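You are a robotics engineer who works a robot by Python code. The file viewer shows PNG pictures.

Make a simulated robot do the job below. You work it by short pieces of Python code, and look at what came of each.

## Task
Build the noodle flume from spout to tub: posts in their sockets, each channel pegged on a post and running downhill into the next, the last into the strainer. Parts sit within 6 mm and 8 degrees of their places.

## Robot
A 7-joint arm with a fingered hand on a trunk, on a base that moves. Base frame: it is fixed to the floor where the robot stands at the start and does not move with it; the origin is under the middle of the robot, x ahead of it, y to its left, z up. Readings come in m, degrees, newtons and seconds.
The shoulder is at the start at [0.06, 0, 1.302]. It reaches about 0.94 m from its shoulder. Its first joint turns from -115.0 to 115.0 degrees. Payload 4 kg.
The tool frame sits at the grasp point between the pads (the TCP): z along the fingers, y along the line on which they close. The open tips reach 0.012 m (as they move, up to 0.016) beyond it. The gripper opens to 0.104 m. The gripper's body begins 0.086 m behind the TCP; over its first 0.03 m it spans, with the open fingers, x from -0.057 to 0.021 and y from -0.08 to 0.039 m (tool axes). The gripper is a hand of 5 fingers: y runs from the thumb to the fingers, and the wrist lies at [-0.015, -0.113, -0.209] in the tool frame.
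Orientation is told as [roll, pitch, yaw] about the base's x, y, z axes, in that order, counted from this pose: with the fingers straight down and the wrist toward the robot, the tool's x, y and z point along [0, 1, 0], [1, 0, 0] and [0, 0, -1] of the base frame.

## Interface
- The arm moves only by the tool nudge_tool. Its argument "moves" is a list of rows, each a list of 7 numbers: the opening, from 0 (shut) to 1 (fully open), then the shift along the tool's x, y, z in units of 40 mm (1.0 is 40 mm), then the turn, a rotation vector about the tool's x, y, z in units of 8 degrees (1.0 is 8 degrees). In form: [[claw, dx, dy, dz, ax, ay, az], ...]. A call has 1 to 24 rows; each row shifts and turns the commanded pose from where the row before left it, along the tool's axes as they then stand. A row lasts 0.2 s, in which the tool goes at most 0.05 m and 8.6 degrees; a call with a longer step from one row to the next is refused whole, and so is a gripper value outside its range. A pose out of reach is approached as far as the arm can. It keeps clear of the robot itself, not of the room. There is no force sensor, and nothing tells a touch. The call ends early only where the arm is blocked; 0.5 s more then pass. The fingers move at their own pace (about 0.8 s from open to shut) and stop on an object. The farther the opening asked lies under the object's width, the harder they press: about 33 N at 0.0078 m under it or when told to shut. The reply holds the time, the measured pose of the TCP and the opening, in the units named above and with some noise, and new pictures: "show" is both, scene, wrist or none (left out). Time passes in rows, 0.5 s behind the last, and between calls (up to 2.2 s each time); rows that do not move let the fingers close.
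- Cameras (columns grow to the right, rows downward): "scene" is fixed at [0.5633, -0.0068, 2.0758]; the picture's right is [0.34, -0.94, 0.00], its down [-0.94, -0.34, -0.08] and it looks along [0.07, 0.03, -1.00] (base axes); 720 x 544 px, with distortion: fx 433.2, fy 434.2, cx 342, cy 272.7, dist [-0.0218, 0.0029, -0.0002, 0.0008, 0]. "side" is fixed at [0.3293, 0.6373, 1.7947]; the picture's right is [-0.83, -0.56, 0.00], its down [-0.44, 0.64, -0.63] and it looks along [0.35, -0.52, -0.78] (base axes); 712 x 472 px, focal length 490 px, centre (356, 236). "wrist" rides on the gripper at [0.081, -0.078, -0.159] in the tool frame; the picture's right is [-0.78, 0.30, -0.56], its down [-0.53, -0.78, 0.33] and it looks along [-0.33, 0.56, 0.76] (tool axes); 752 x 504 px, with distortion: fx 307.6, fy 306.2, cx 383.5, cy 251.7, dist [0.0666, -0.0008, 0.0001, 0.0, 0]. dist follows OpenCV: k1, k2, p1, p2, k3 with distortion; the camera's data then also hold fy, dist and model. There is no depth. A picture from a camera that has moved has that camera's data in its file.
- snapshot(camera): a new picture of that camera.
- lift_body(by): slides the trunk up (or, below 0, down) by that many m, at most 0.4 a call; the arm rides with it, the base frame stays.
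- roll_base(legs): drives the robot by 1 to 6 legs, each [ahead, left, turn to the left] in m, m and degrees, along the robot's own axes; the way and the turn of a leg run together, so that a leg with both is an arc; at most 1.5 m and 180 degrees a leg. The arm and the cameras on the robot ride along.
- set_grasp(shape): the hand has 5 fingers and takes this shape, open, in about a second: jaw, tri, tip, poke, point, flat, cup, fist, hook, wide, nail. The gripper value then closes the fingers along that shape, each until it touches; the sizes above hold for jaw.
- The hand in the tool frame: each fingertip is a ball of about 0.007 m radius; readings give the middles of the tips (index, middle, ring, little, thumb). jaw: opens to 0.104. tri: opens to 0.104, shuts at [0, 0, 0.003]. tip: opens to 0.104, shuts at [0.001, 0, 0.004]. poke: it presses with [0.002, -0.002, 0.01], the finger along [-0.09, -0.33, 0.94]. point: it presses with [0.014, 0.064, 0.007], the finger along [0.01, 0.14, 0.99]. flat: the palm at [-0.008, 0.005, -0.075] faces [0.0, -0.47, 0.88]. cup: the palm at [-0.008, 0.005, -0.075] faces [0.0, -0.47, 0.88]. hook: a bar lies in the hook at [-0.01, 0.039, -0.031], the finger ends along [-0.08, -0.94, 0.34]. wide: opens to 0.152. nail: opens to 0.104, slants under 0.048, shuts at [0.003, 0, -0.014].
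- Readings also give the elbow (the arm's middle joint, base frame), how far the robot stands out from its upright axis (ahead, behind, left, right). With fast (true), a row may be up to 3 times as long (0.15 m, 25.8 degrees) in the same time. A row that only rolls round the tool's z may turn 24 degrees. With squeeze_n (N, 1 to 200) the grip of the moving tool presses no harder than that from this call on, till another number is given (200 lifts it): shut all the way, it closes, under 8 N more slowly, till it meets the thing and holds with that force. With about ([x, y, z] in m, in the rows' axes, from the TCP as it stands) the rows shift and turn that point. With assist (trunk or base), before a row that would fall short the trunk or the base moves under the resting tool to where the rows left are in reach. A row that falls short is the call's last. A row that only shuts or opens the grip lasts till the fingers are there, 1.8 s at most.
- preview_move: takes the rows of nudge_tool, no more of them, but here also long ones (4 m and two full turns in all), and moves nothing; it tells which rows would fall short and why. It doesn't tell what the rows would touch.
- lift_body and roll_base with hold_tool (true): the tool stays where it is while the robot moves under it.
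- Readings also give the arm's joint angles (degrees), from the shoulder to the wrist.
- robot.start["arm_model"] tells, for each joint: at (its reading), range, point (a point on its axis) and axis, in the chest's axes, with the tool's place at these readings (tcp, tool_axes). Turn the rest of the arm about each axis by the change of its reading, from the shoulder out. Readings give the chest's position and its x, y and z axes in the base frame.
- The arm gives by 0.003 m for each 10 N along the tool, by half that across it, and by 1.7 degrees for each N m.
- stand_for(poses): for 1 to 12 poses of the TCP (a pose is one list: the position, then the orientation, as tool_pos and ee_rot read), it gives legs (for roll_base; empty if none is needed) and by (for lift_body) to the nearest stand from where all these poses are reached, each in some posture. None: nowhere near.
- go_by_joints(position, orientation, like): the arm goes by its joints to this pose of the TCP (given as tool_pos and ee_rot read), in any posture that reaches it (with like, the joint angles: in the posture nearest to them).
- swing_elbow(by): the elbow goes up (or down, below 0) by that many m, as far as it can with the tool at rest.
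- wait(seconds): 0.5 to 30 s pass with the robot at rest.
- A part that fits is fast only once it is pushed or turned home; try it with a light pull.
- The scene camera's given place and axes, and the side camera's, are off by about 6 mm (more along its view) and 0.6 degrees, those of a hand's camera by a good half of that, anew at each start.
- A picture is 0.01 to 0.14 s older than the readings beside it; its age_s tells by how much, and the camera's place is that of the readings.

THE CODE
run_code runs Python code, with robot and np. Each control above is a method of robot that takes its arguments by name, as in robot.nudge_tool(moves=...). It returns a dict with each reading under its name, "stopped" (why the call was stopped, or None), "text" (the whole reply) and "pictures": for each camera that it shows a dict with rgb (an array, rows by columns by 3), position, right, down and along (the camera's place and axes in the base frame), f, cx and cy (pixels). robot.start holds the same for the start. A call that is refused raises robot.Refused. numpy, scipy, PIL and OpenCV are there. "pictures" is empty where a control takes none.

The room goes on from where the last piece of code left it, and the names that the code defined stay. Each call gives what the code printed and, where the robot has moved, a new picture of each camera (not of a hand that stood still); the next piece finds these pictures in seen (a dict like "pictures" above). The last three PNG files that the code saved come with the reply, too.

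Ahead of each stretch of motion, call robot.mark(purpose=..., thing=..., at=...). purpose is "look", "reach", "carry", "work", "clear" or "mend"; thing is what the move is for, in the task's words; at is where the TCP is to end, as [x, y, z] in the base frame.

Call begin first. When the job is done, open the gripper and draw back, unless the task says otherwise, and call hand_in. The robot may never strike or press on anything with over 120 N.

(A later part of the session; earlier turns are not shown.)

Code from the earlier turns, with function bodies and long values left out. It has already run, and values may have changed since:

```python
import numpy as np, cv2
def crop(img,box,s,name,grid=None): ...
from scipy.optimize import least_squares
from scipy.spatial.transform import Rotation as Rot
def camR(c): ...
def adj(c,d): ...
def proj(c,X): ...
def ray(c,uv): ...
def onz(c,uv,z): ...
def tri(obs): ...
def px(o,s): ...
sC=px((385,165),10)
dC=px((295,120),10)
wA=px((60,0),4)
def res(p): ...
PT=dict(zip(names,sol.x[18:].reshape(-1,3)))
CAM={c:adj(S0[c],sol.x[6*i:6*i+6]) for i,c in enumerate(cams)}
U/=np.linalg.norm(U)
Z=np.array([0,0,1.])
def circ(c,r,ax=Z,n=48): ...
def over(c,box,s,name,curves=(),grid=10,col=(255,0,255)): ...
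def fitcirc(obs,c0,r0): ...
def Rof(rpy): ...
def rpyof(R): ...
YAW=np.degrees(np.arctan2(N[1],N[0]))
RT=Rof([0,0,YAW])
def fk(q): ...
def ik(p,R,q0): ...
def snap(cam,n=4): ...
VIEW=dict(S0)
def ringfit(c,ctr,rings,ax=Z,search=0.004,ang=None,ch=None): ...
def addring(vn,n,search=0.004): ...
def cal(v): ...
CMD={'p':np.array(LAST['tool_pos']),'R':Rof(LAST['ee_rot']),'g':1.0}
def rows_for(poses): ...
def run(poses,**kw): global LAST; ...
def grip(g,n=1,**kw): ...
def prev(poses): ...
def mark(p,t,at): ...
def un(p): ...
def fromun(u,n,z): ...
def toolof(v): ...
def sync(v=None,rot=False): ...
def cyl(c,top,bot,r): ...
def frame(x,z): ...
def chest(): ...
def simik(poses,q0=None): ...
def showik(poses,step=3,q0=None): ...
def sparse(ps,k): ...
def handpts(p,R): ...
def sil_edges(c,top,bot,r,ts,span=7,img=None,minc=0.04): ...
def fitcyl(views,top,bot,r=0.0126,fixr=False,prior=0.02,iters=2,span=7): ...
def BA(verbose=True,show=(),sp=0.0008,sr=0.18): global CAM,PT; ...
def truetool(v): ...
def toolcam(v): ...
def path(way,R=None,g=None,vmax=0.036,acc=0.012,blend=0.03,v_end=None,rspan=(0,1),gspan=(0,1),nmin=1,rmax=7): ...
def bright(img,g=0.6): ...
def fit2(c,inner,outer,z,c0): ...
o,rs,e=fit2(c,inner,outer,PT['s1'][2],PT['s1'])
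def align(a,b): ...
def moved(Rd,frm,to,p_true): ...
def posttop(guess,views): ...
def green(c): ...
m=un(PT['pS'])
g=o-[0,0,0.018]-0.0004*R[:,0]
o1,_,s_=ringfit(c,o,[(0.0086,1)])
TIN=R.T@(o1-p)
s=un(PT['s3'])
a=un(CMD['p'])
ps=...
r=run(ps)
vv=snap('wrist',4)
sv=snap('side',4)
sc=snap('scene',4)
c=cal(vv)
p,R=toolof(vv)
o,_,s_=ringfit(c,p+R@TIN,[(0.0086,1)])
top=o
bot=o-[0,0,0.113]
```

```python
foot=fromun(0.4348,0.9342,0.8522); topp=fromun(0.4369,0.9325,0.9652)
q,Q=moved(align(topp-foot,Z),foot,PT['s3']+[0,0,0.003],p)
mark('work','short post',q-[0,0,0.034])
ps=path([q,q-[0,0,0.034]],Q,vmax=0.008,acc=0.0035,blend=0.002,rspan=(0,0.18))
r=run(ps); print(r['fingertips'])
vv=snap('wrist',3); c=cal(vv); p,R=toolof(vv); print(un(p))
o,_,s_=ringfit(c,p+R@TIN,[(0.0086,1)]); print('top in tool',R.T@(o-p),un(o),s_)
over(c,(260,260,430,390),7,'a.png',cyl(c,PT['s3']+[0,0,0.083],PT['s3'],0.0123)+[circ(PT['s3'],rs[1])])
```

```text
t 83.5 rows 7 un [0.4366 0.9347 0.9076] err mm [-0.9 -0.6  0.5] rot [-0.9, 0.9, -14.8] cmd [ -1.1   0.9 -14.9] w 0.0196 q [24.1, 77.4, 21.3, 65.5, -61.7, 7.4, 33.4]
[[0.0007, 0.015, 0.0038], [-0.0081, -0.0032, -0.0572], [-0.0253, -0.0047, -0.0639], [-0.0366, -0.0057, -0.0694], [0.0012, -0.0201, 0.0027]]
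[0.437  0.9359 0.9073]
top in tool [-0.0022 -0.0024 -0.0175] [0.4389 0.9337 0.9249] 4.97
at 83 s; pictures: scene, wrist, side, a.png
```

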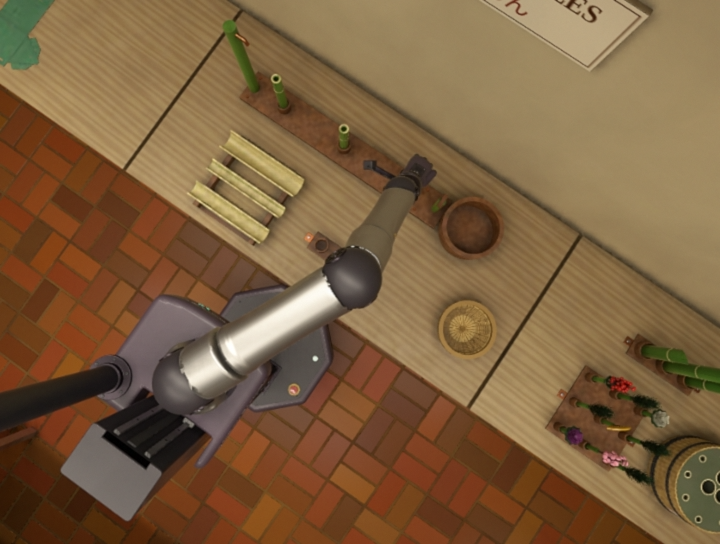

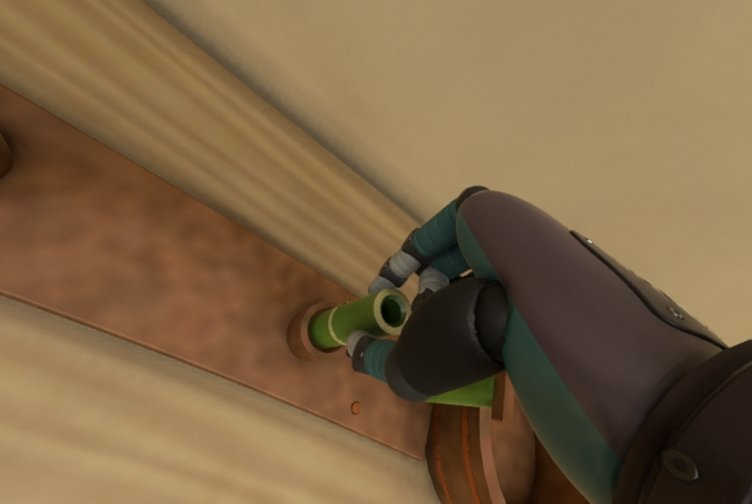

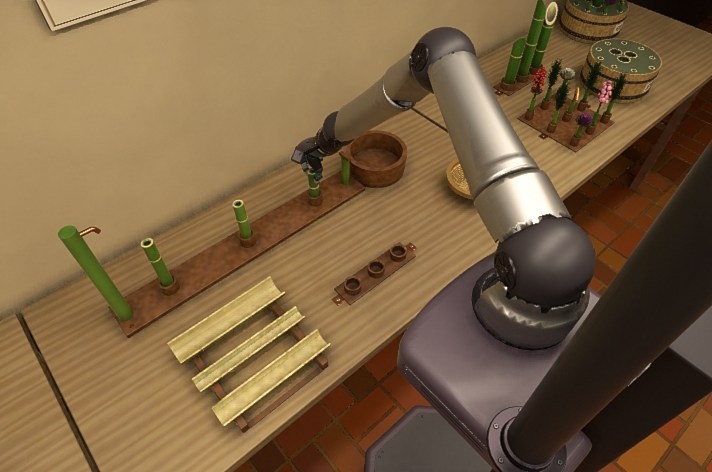

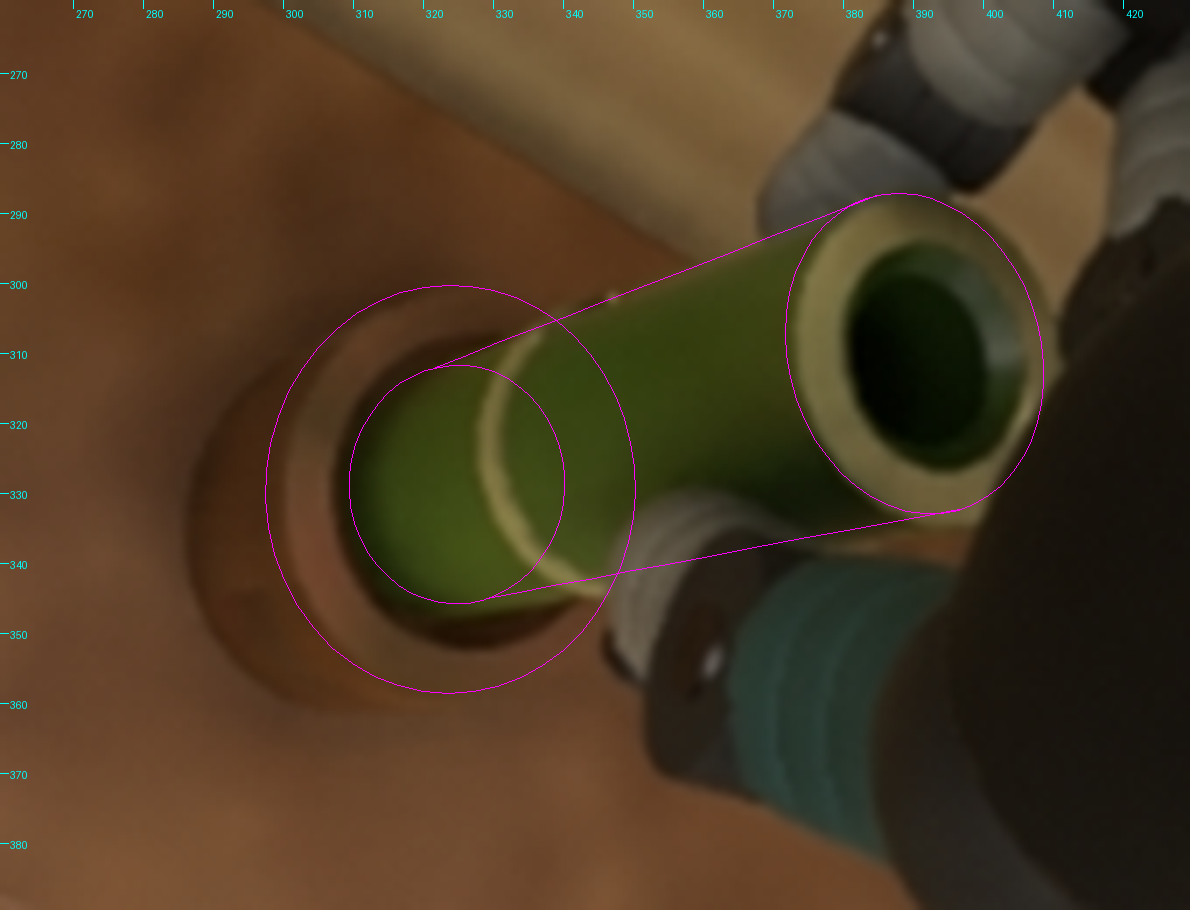

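```python
a_=px((425,290),12); b_=px((435,145),12); w_=px((285,190),10)
st_in=fitcirc([(CAM['scene'],[a_(218,470),a_(810,480),a_(510,781),a_(300,270),a_(720,270),a_(730,690),a_(300,690)]),
  (CAM['side'],[b_(460,155),b_(805,410),b_(190,310),b_(600,568),b_(300,190),b_(700,240)]),
  (CAM['wrist'],[w_(420,192),w_(183,440),w_(788,570),w_(540,809),w_(650,290),w_(270,690)])],[0.6,-0.36,0.86],0.07)
tub_in=fitcirc([(CAM['scene'],[sC(618,620),sC(1146,620),sC(880,362),sC(885,888),sC(695,810),sC(1065,435)]),
  (CAM['side'],[dC(552,295),dC(1080,305),dC(815,130),dC(820,478)]),
  (CAM['wrist'],[wA(1058,490),wA(1120,433),wA(1274,595),wA(1205,652)])],[0.88,-0.27,0.87],0.07)
ST=st_in[0][:3]; TUB=tub_in[0][:3]; print(un(ST),st_in,un(TUB),tub_in)
RK=Rof([0,0,YAW-30]); gs=ST-0.0758*RK[:,1]; gs[2]=ST[2]-0.003
mark('clear','short post',CMD['p']+[0,0,0.05])
grip(0.5)
a=un(CMD['p'])
mark('reach','strainer',gs)
ps=path([fromun(a[0],a[1],0.985),gs*[1,1,0]+[0,0,0.97],gs+[0,0,0.055]],RK,0.5,blend=[0.035,0.05],rspan=(0.1,0.9)); prev(ps)
run(ps)
r=robot.set_grasp(shape='tri'); LAST=r; CMD['g']=1.0
vv=snap('wrist',4); sv=snap('side',4); sc=snap('scene',4); c=cal(vv); p,R=toolof(vv); print(un(p),un(CMD['p']))
PT['qS']=posttop(PT['s3']+[0,0,0.083],[cal(sv),cal(sc)]); print('short top',un(PT['qS']))
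over(c,(180,120,520,420),4,'a.png',[circ(ST,st_in[0][3]),circ(ST,0.082),circ(ST-[0,0,0.013],0.082),circ(ST-[0,0,0.013],st_in[0][3])],grid=20)
```

```text
[0.8117 0.6879 0.8546] (array([ 0.6146, -0.365 ,  0.8546,  0.0699]), np.float64(1.3145118568921643)) [0.6623 0.9346 0.8695] (array([ 0.8915, -0.2842,  0.8695,  0.0755]), np.float64(0.6260044065050934))
t 84.9 rows 1 un [0.4367 0.9345 0.9071] err mm [-0.9 -0.8 -0. ] rot [-1.0, 0.9, -14.8] cmd [ -1.1   0.9 -14.9] w 0.0526 q [24.1, 77.4, 21.1, 65.5, -61.7, 7.4, 33.5]
[[0.0006, 0.0331, 0.0039], [-0.0094, -0.0042, -0.0469], [-0.0257, -0.0072, -0.0562], [-0.036, -0.0079, -0.0622], [0.0002, -0.0337, 0.003]]
every row is in reach
fingertips at the last pose, as now bent (base frame): [[0.584, -0.334, 0.903], [0.551, -0.314, 0.954], [0.538, -0.324, 0.963], [0.53, -0.331, 0.969], [0.537, -0.287, 0.904]]
t 89.8 rows 18 un [0.7747 0.6227 0.908 ] err mm [0.8 0.4 1.4] rot [0.0, 0.2, -45.0] cmd [  0.    0.  -44.9] w 0.0526 q [55.6, 67.3, -4.2, 88.8, -62.5, -21.7, 40.7]
[0.7726 0.6234 0.9077] [0.7738 0.6223 0.9066]
side [0.4367 0.9331 0.9254] 10.82
scene [0.4371 0.9333 0.9254] 10.9
short top [0.437  0.9335 0.9248]
at 91 s; pictures: scene, wrist, side, a.png
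```

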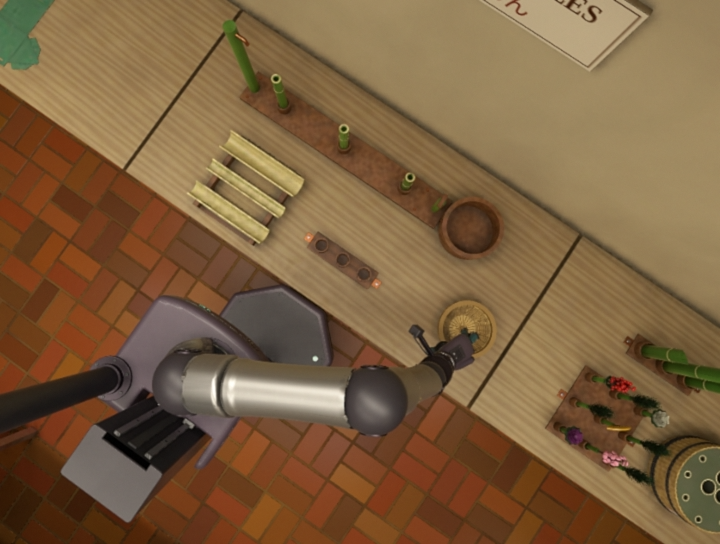

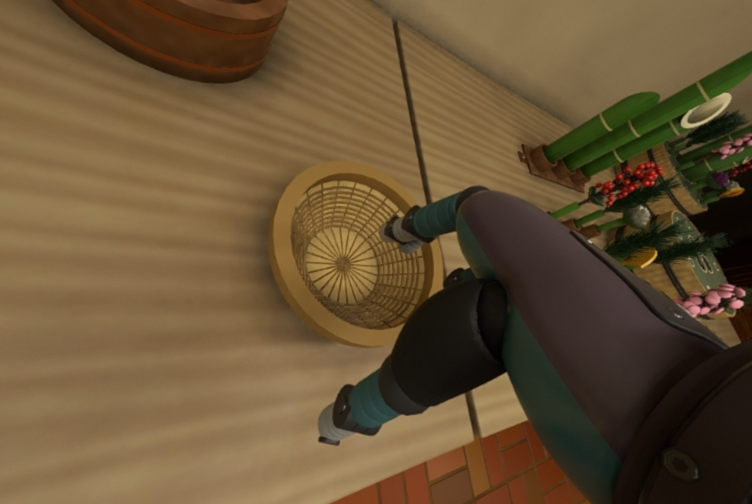

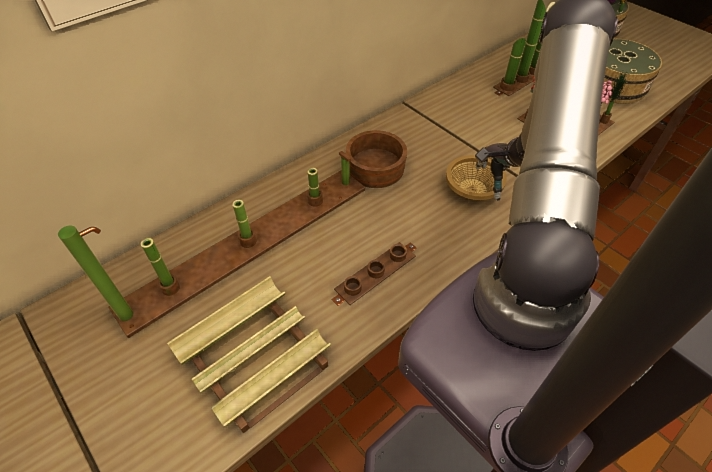

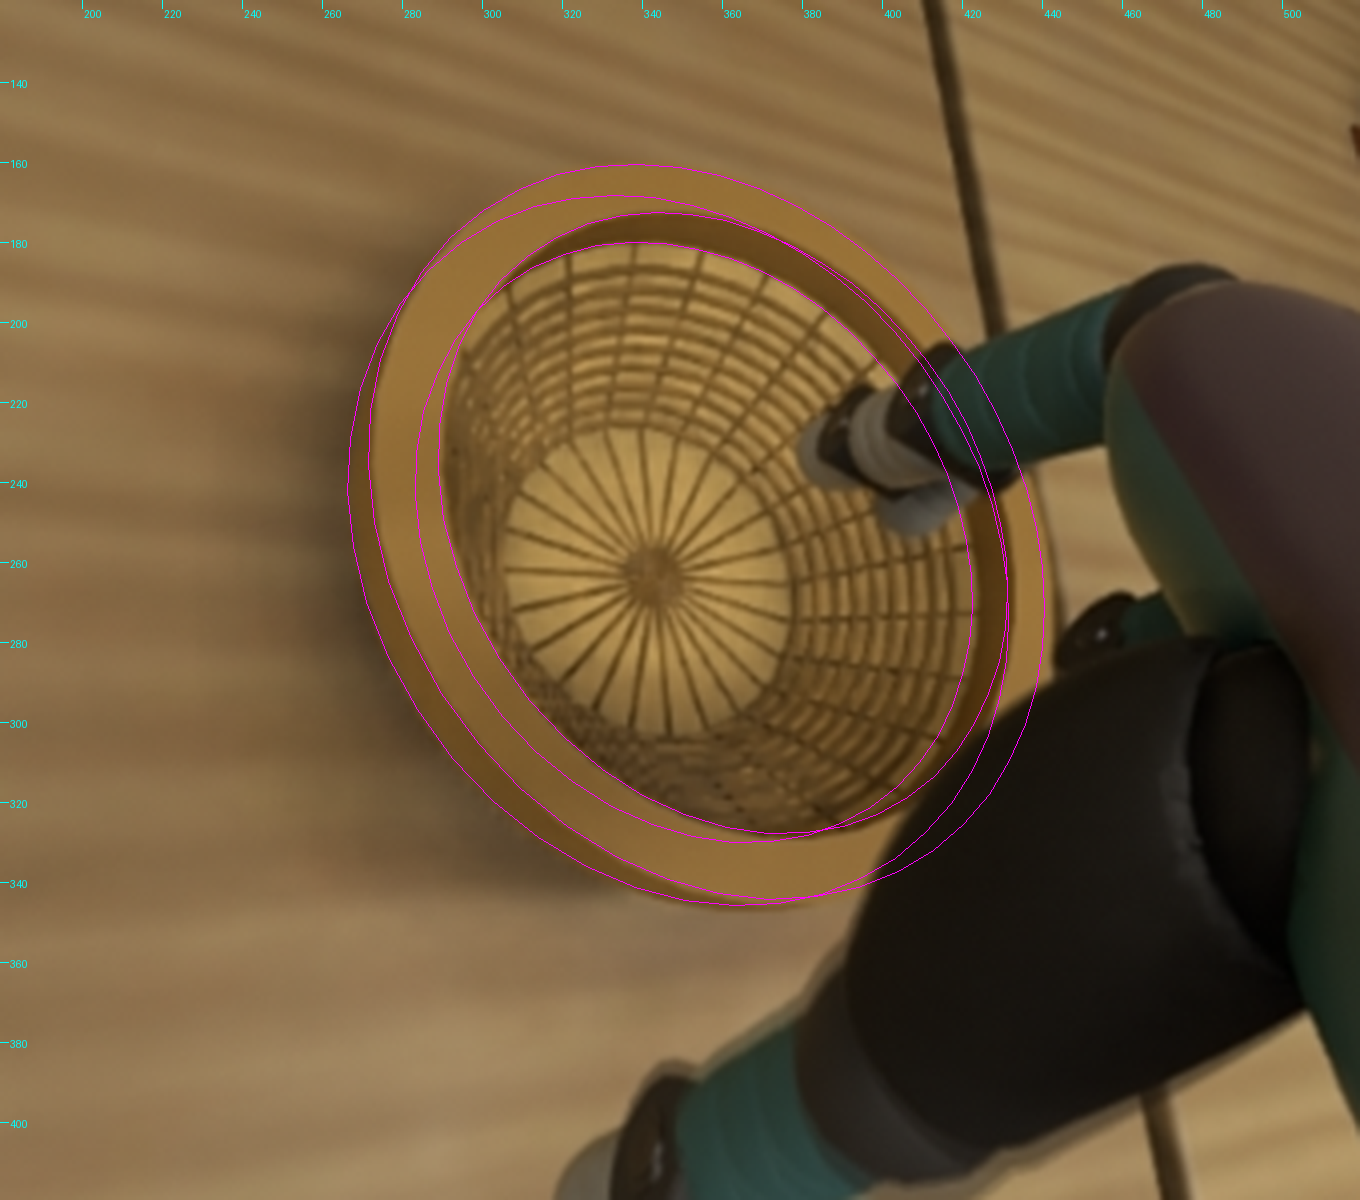

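```python
CMD['p']=(p+np.array(LAST['tool_pos']))/2
gs=ST-0.0755*RK[:,1]+0.0005*U; gs[2]=ST[2]-0.0035
mark('reach','strainer',gs)
run(path([gs+[0,0,0.025],gs],RK,0.38,acc=0.007,gspan=(0,0.6)))
grip(0.0,squeeze_n=18)
vA=snap('wrist',3); pA,RA=toolof(vA); print(un(pA),un(gs))
mark('carry','strainer',TUB-0.0755*RK[:,1]+[0,0,0.012])
r=run(path([CMD['p']+[0,0,0.025]],acc=0.005)); print(r['fingertips'])
vv=snap('wrist',3); c=cal(vv); p,R=toolof(vv)
Cs=p+R@(RA.T@(ST-pA))
over(c,(200,80,540,380),4,'a.png',[circ(Cs,0.07),circ(Cs,0.082)],grid=20)
over(cal(vA),(200,80,540,380),4,'b.png',[circ(ST,0.07),circ(ST,0.082)],grid=20)
```

```text
t 92.7 rows 5 un [0.7734 0.6242 0.8502] err mm [-1.1  1.6 -0.9] rot [0.0, 0.2, -45.0] cmd [  0.    0.  -44.9] w 0.0385 q [54.4, 76.1, -5.9, 83.0, -56.1, -24.2, 35.9]
t 94.6 rows 1 un [0.7727 0.623  0.8508] err mm [-1.8  0.4 -0.3] rot [0.0, 0.1, -45.0] cmd [  0.    0.  -44.9] w 0.0077 q [54.4, 76.0, -5.9, 83.0, -56.0, -24.2, 35.8]
[[0.0088, 0.0076, 0.0036], [-0.008, 0.0084, 0.0029], [-0.0254, -0.0064, -0.0577], [-0.0372, -0.0072, -0.0644], [0.0002, -0.0144, 0.0032]]
[0.7732 0.625  0.8508] [0.7745 0.6226 0.8511]
t 96.0 rows 4 un [0.7736 0.6217 0.8743] err mm [-0.9 -0.9 -1.8] rot [0.0, 0.3, -45.0] cmd [  0.    0.  -44.9] w 0.0054 q [55.2, 72.3, -5.2, 85.6, -59.0, -23.1, 37.8]
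[[0.0087, 0.0074, 0.0038], [-0.009, 0.0105, 0.0047], [-0.0253, -0.0053, -0.0639], [-0.0369, -0.0061, -0.069], [-0.0008, -0.0118, 0.0021]]
at 96 s; pictures: scene, wrist, side, a.png, b.png
```

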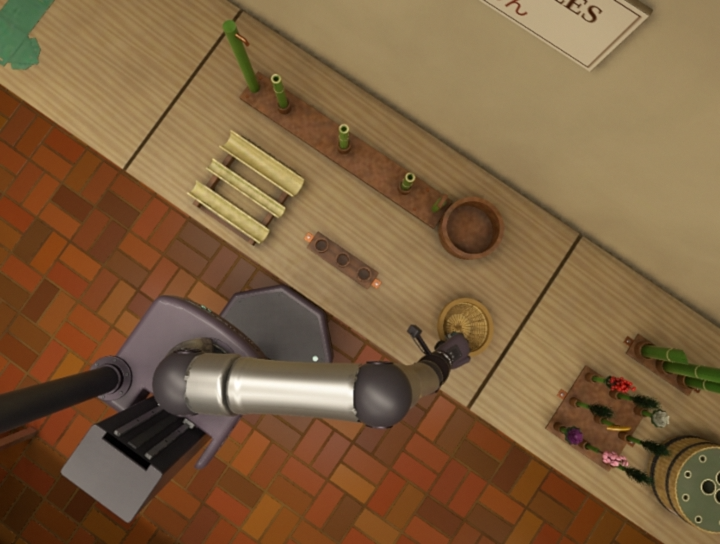

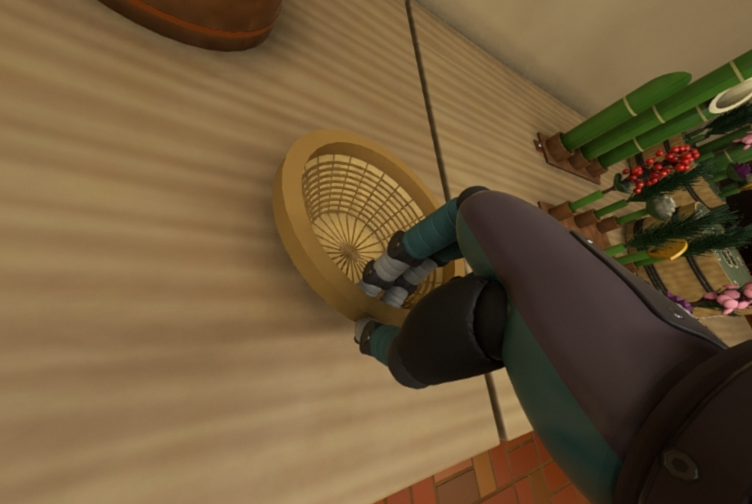

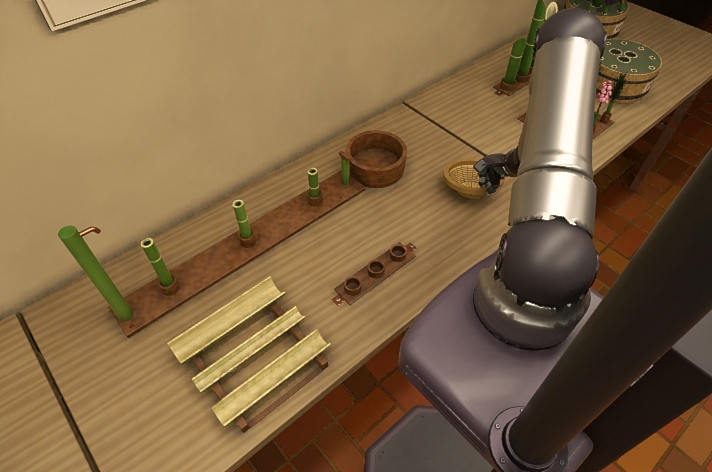

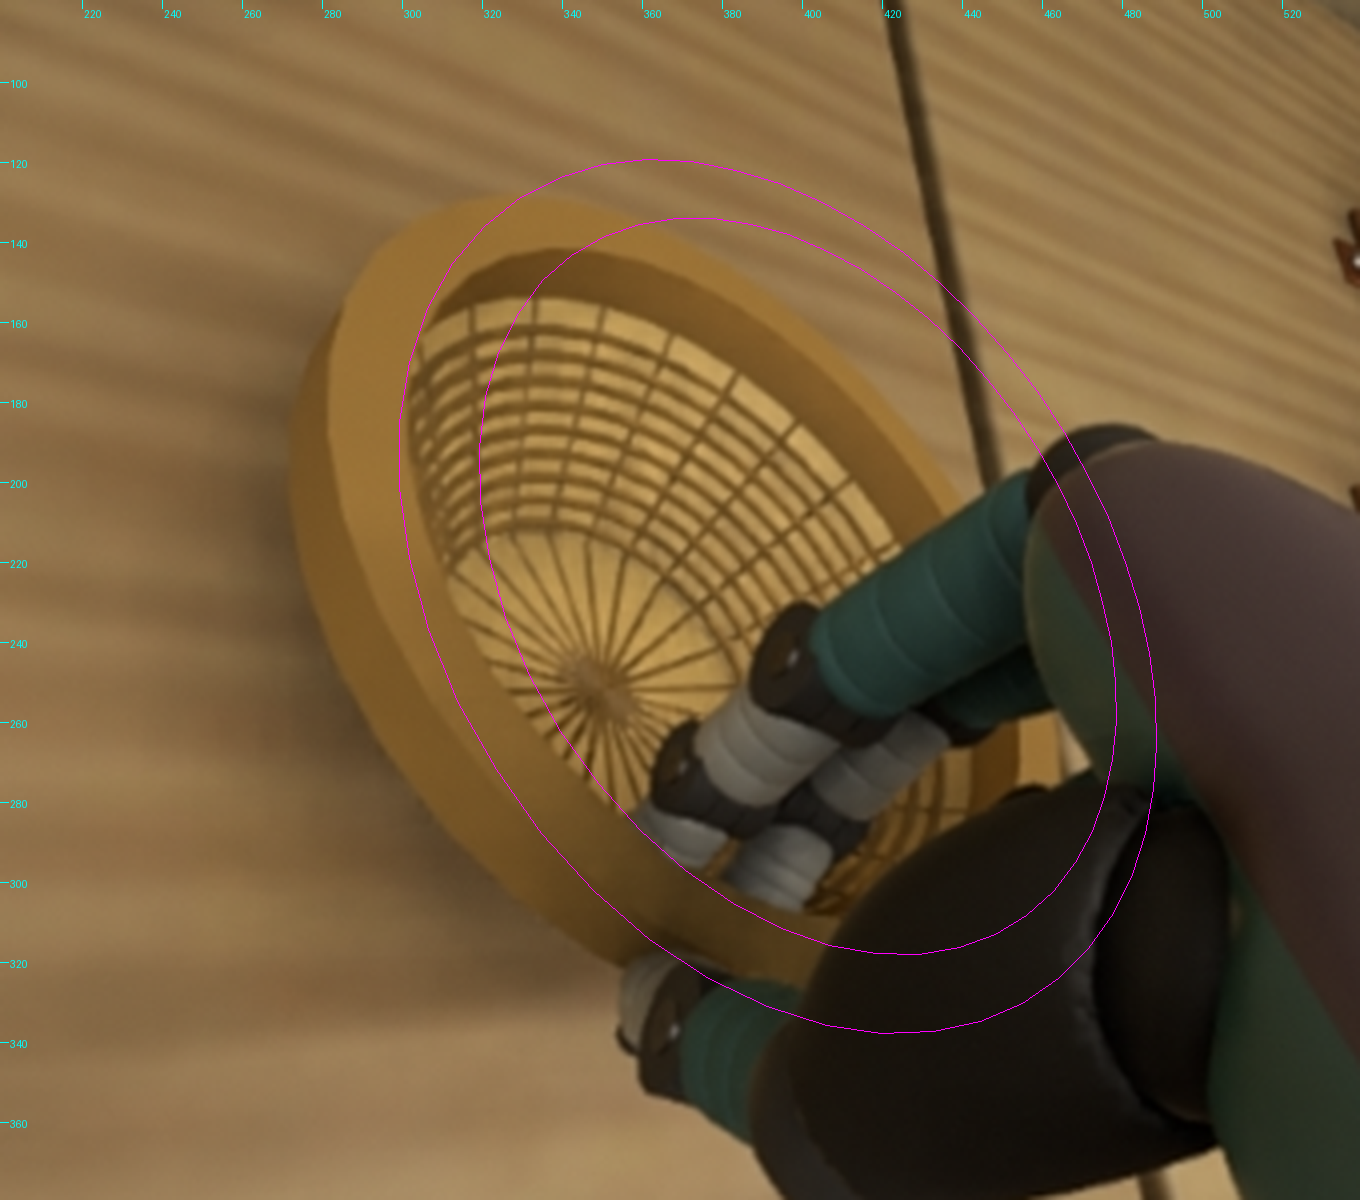

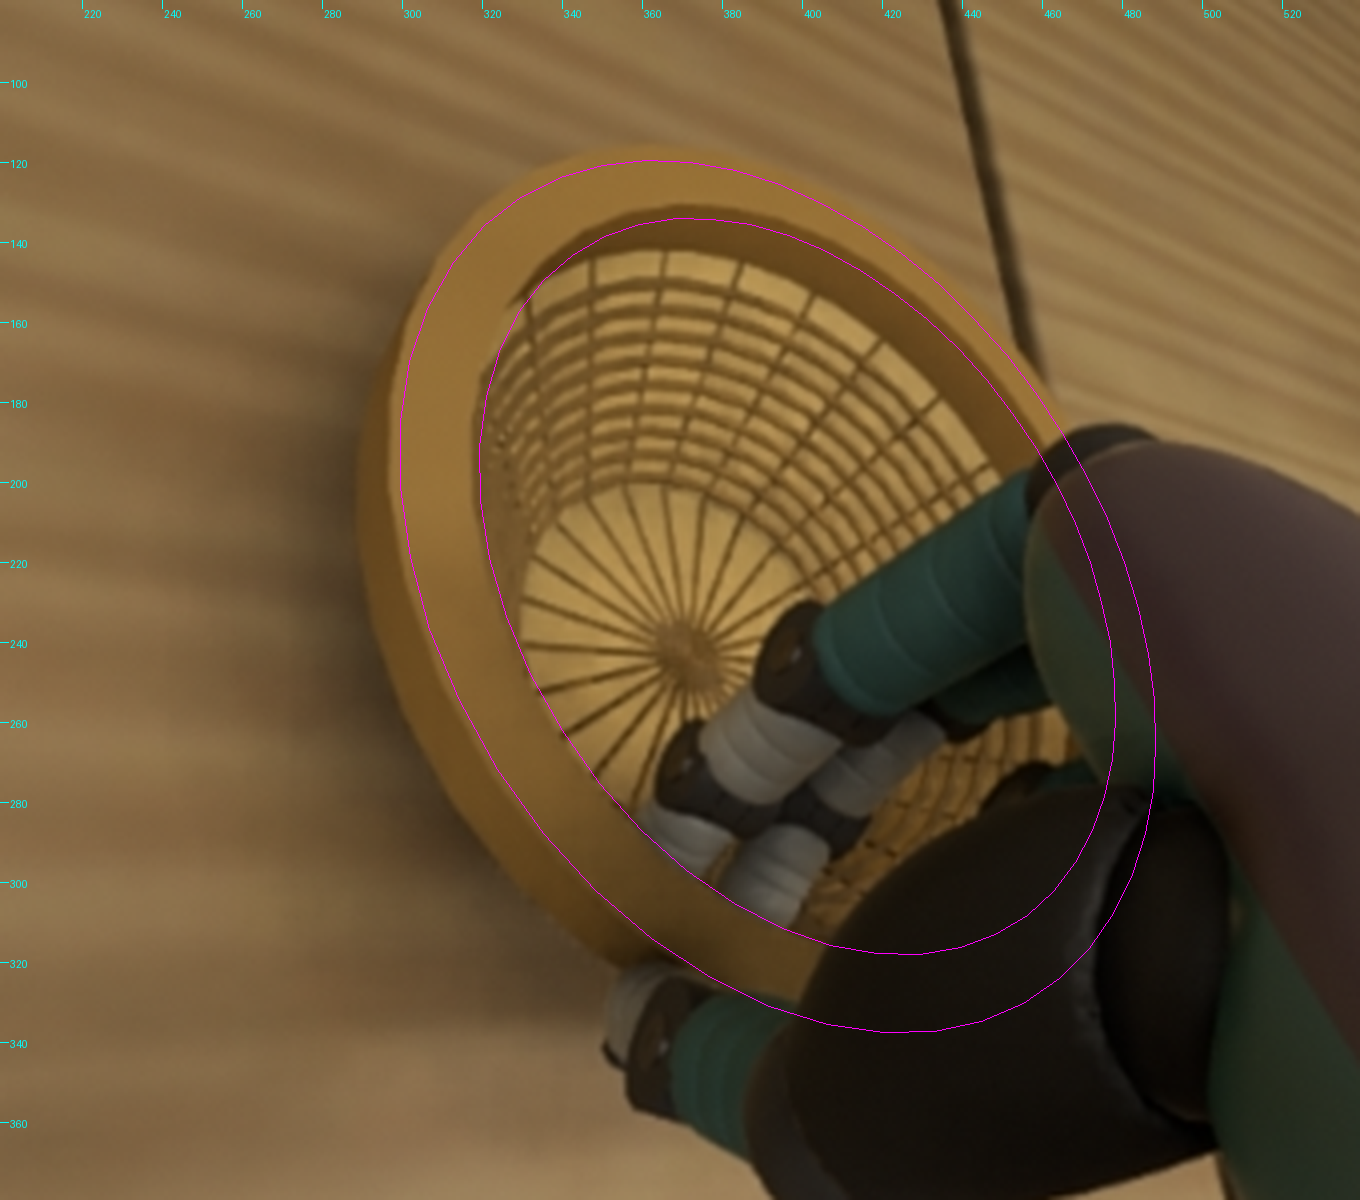

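```python
def fitstr(c,inner,outer,floor,C0,A0):
    def f(x):
        C=x[:3]; A=Rot.from_rotvec(x[3:6]).as_matrix()@A0; out=[]
        for pts,r_ in ((inner,0.0699),(outer,0.082)):
            for uv in pts:
                d=ray(c,uv); q=c['position']+d*((C-c['position'])@A)/(d@A); out.append((np.linalg.norm(q-C)-r_)*1000)
        if floor is not None: out+=list((proj(c,C-A*0.0505)-floor)*0.7)
        return np.r_[out,x[3:6]*0.01]
    s=least_squares(f,np.r_[C0,0,0,0],x_scale=0.01); return s.x[:3],Rot.from_rotvec(s.x[3:6]).as_matrix()@A0,np.std(s.fun)
w=px((200,80),4)
C,A,e=fitstr(c,[w(*q) for q in [(560,248),(700,287),(850,400),(430,320),(407,390),(440,550),(530,690),(620,812),(1018,750),(800,910)]],[w(*q) for q in [(510,197),(345,300),(328,410),(365,570),(1062,750),(800,315)]],w(597,690),Cs,Z)
print(un(C),'tilt',np.degrees(np.arccos(A[2])),'axis in tool',R.T@A,'centre in tool',R.T@(C-p),e)
print('lowest',C[2]-0.053*A[2]-0.04*np.sqrt(1-A[2]**2))
v2=snap('wrist',1); print(np.abs(v2['rgb'][120:330,260:460].astype(int)-vv['rgb'][120:330,260:460]).mean())
over(c,(240,100,500,360),5,'a.png',[circ(C,0.07,A),circ(C,0.082,A),circ(C-A*0.013,0.082,A),circ(C-A*0.0505,0.038,A)],grid=20)
```

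```text
[0.8027 0.6888 0.8665] tilt 12.297120047409496 axis in tool [-0.0297  0.2065 -0.978 ] centre in tool [0.0086 0.0732 0.0078] 0.914268470411048
lowest 0.8062253964825393
0.972031746031746
at 96 s; pictures: a.png
```

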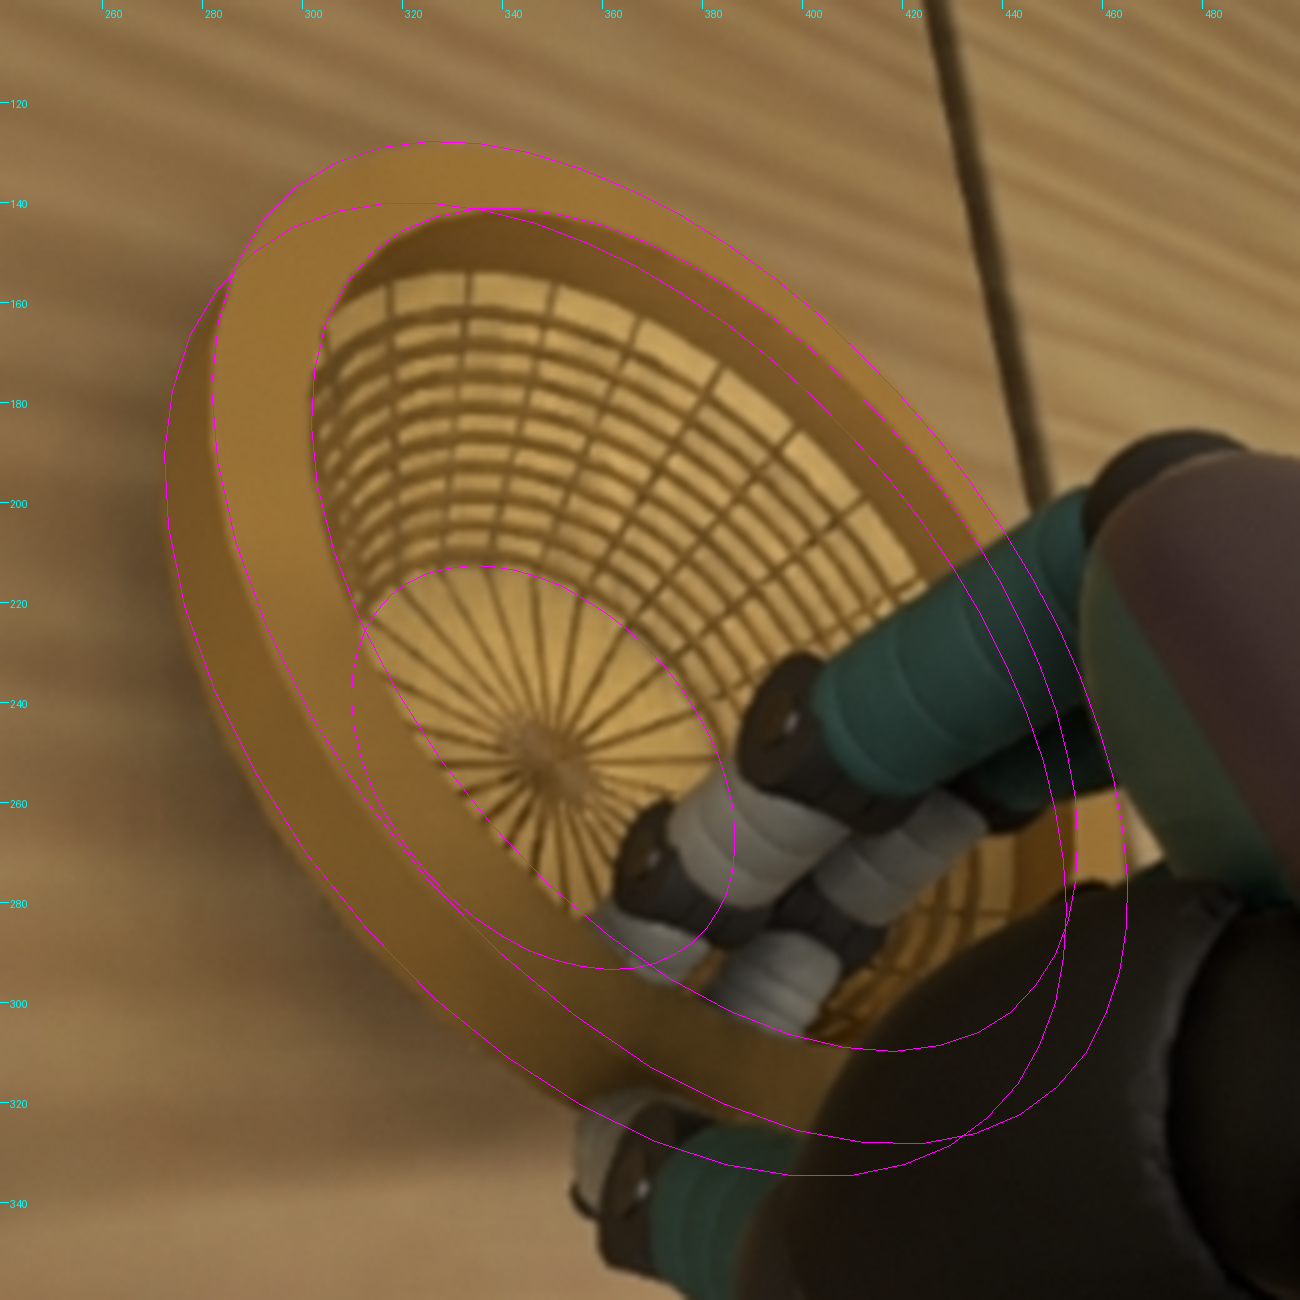

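```python
CT,AT=R.T@(C-p),R.T@A
Rd=align(A,Z)
q,Q=moved(Rd,C,TUB+[0,0,0.0135+0.035],p)
print(un(q),rpyof(Q))
up=CMD['p']*[1,1,0]+[0,0,0.965]
ps=path([up,q*[1,1,0]+[0,0,0.965],q],Q,blend=[0.045,0.025],acc=0.006,vmax=0.024,rspan=(0,0.3))
for p_,R_,_ in ps[::2]:
    C_=p_+R_@CT; print(un(C_).round(3),'bottom',round(C_[2]-0.055,3),'to tub',round(np.linalg.norm((C_-TUB)[:2]),3))
prev(ps)
```

```text
[0.634  0.8683 0.9122] [ -1.7367 -12.1757 -44.7556]
[0.804 0.69  0.875] bottom 0.82 to tub 0.282
[0.804 0.691 0.908] bottom 0.853 to tub 0.282
[0.798 0.701 0.958] bottom 0.903 to tub 0.27
[0.775 0.74  0.973] bottom 0.918 to tub 0.225
[0.752 0.78  0.973] bottom 0.918 to tub 0.179
[0.729 0.821 0.973] bottom 0.918 to tub 0.132
[0.706 0.862 0.973] bottom 0.918 to tub 0.085
[0.682 0.902 0.973] bottom 0.918 to tub 0.038
[0.664 0.935 0.955] bottom 0.9 to tub 0.002
[0.663 0.936 0.926] bottom 0.871 to tub 0.002
every row is in reach
fingertips at the last pose, as now bent (base frame): [[0.845, -0.237, 0.908], [0.835, -0.252, 0.909], [0.804, -0.242, 0.973], [0.795, -0.249, 0.978], [0.825, -0.231, 0.907]]
at 96 s; pictures: scene, wrist, side
```

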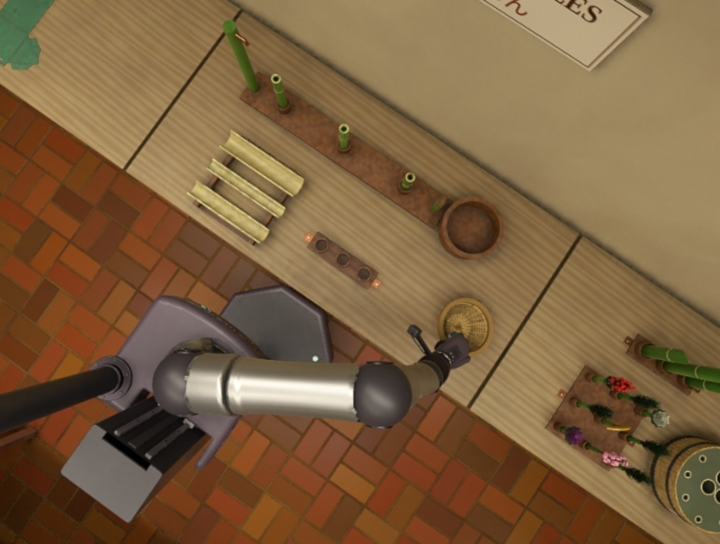

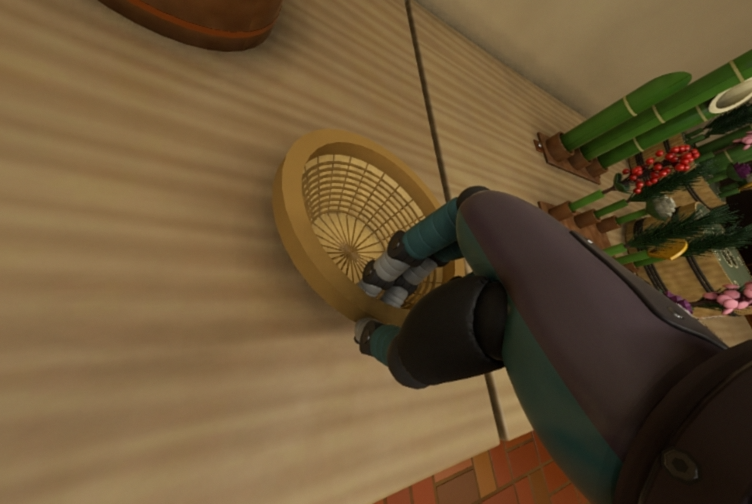

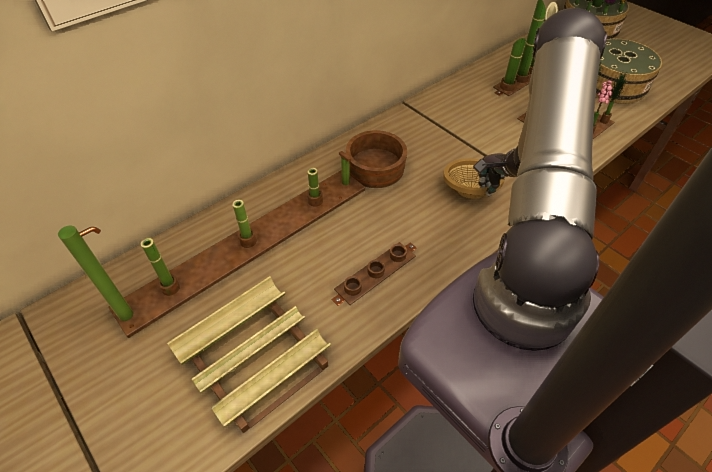

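```python
r=run(ps); print(r['fingertips'])
vv=snap('wrist',3); c=cal(vv); p,R=toolof(vv); sv=snap('side',3); sc=snap('scene',3)
C,A=p+R@CT,R@AT; print(un(C),A)
cv=[circ(C,0.07,A),circ(C,0.082,A)]
over(c,(220,100,500,380),5,'a.png',cv+[circ(TUB,0.0875)],grid=20)
over(cal(sv),(325,105,435,200),10,'b.png',cv+[circ(TUB,0.0875)])
over(cal(sc),(425,180,525,275),10,'c.png',cv+[circ(TUB,0.0875)])
```

```text
t 101.0 rows 20 un [0.6329 0.8668 0.9131] err mm [-1.2 -1.5  0.9] rot [-1.7, -12.0, -44.8] cmd [ -1.7 -12.2 -44.8] w 0.005 q [17.8, 74.8, -14.1, 77.0, -4.2, -19.5, 18.6]
[[0.0087, 0.0074, 0.0038], [-0.0074, 0.0101, 0.0042], [-0.0255, -0.0043, -0.0656], [-0.0366, -0.006, -0.0702], [-0.001, -0.0117, 0.0028]]
[0.6607 0.9345 0.9186] [0.0004 0.0015 1.    ]
at 101 s; pictures: scene, wrist, side, a.png, b.png, c.png
```

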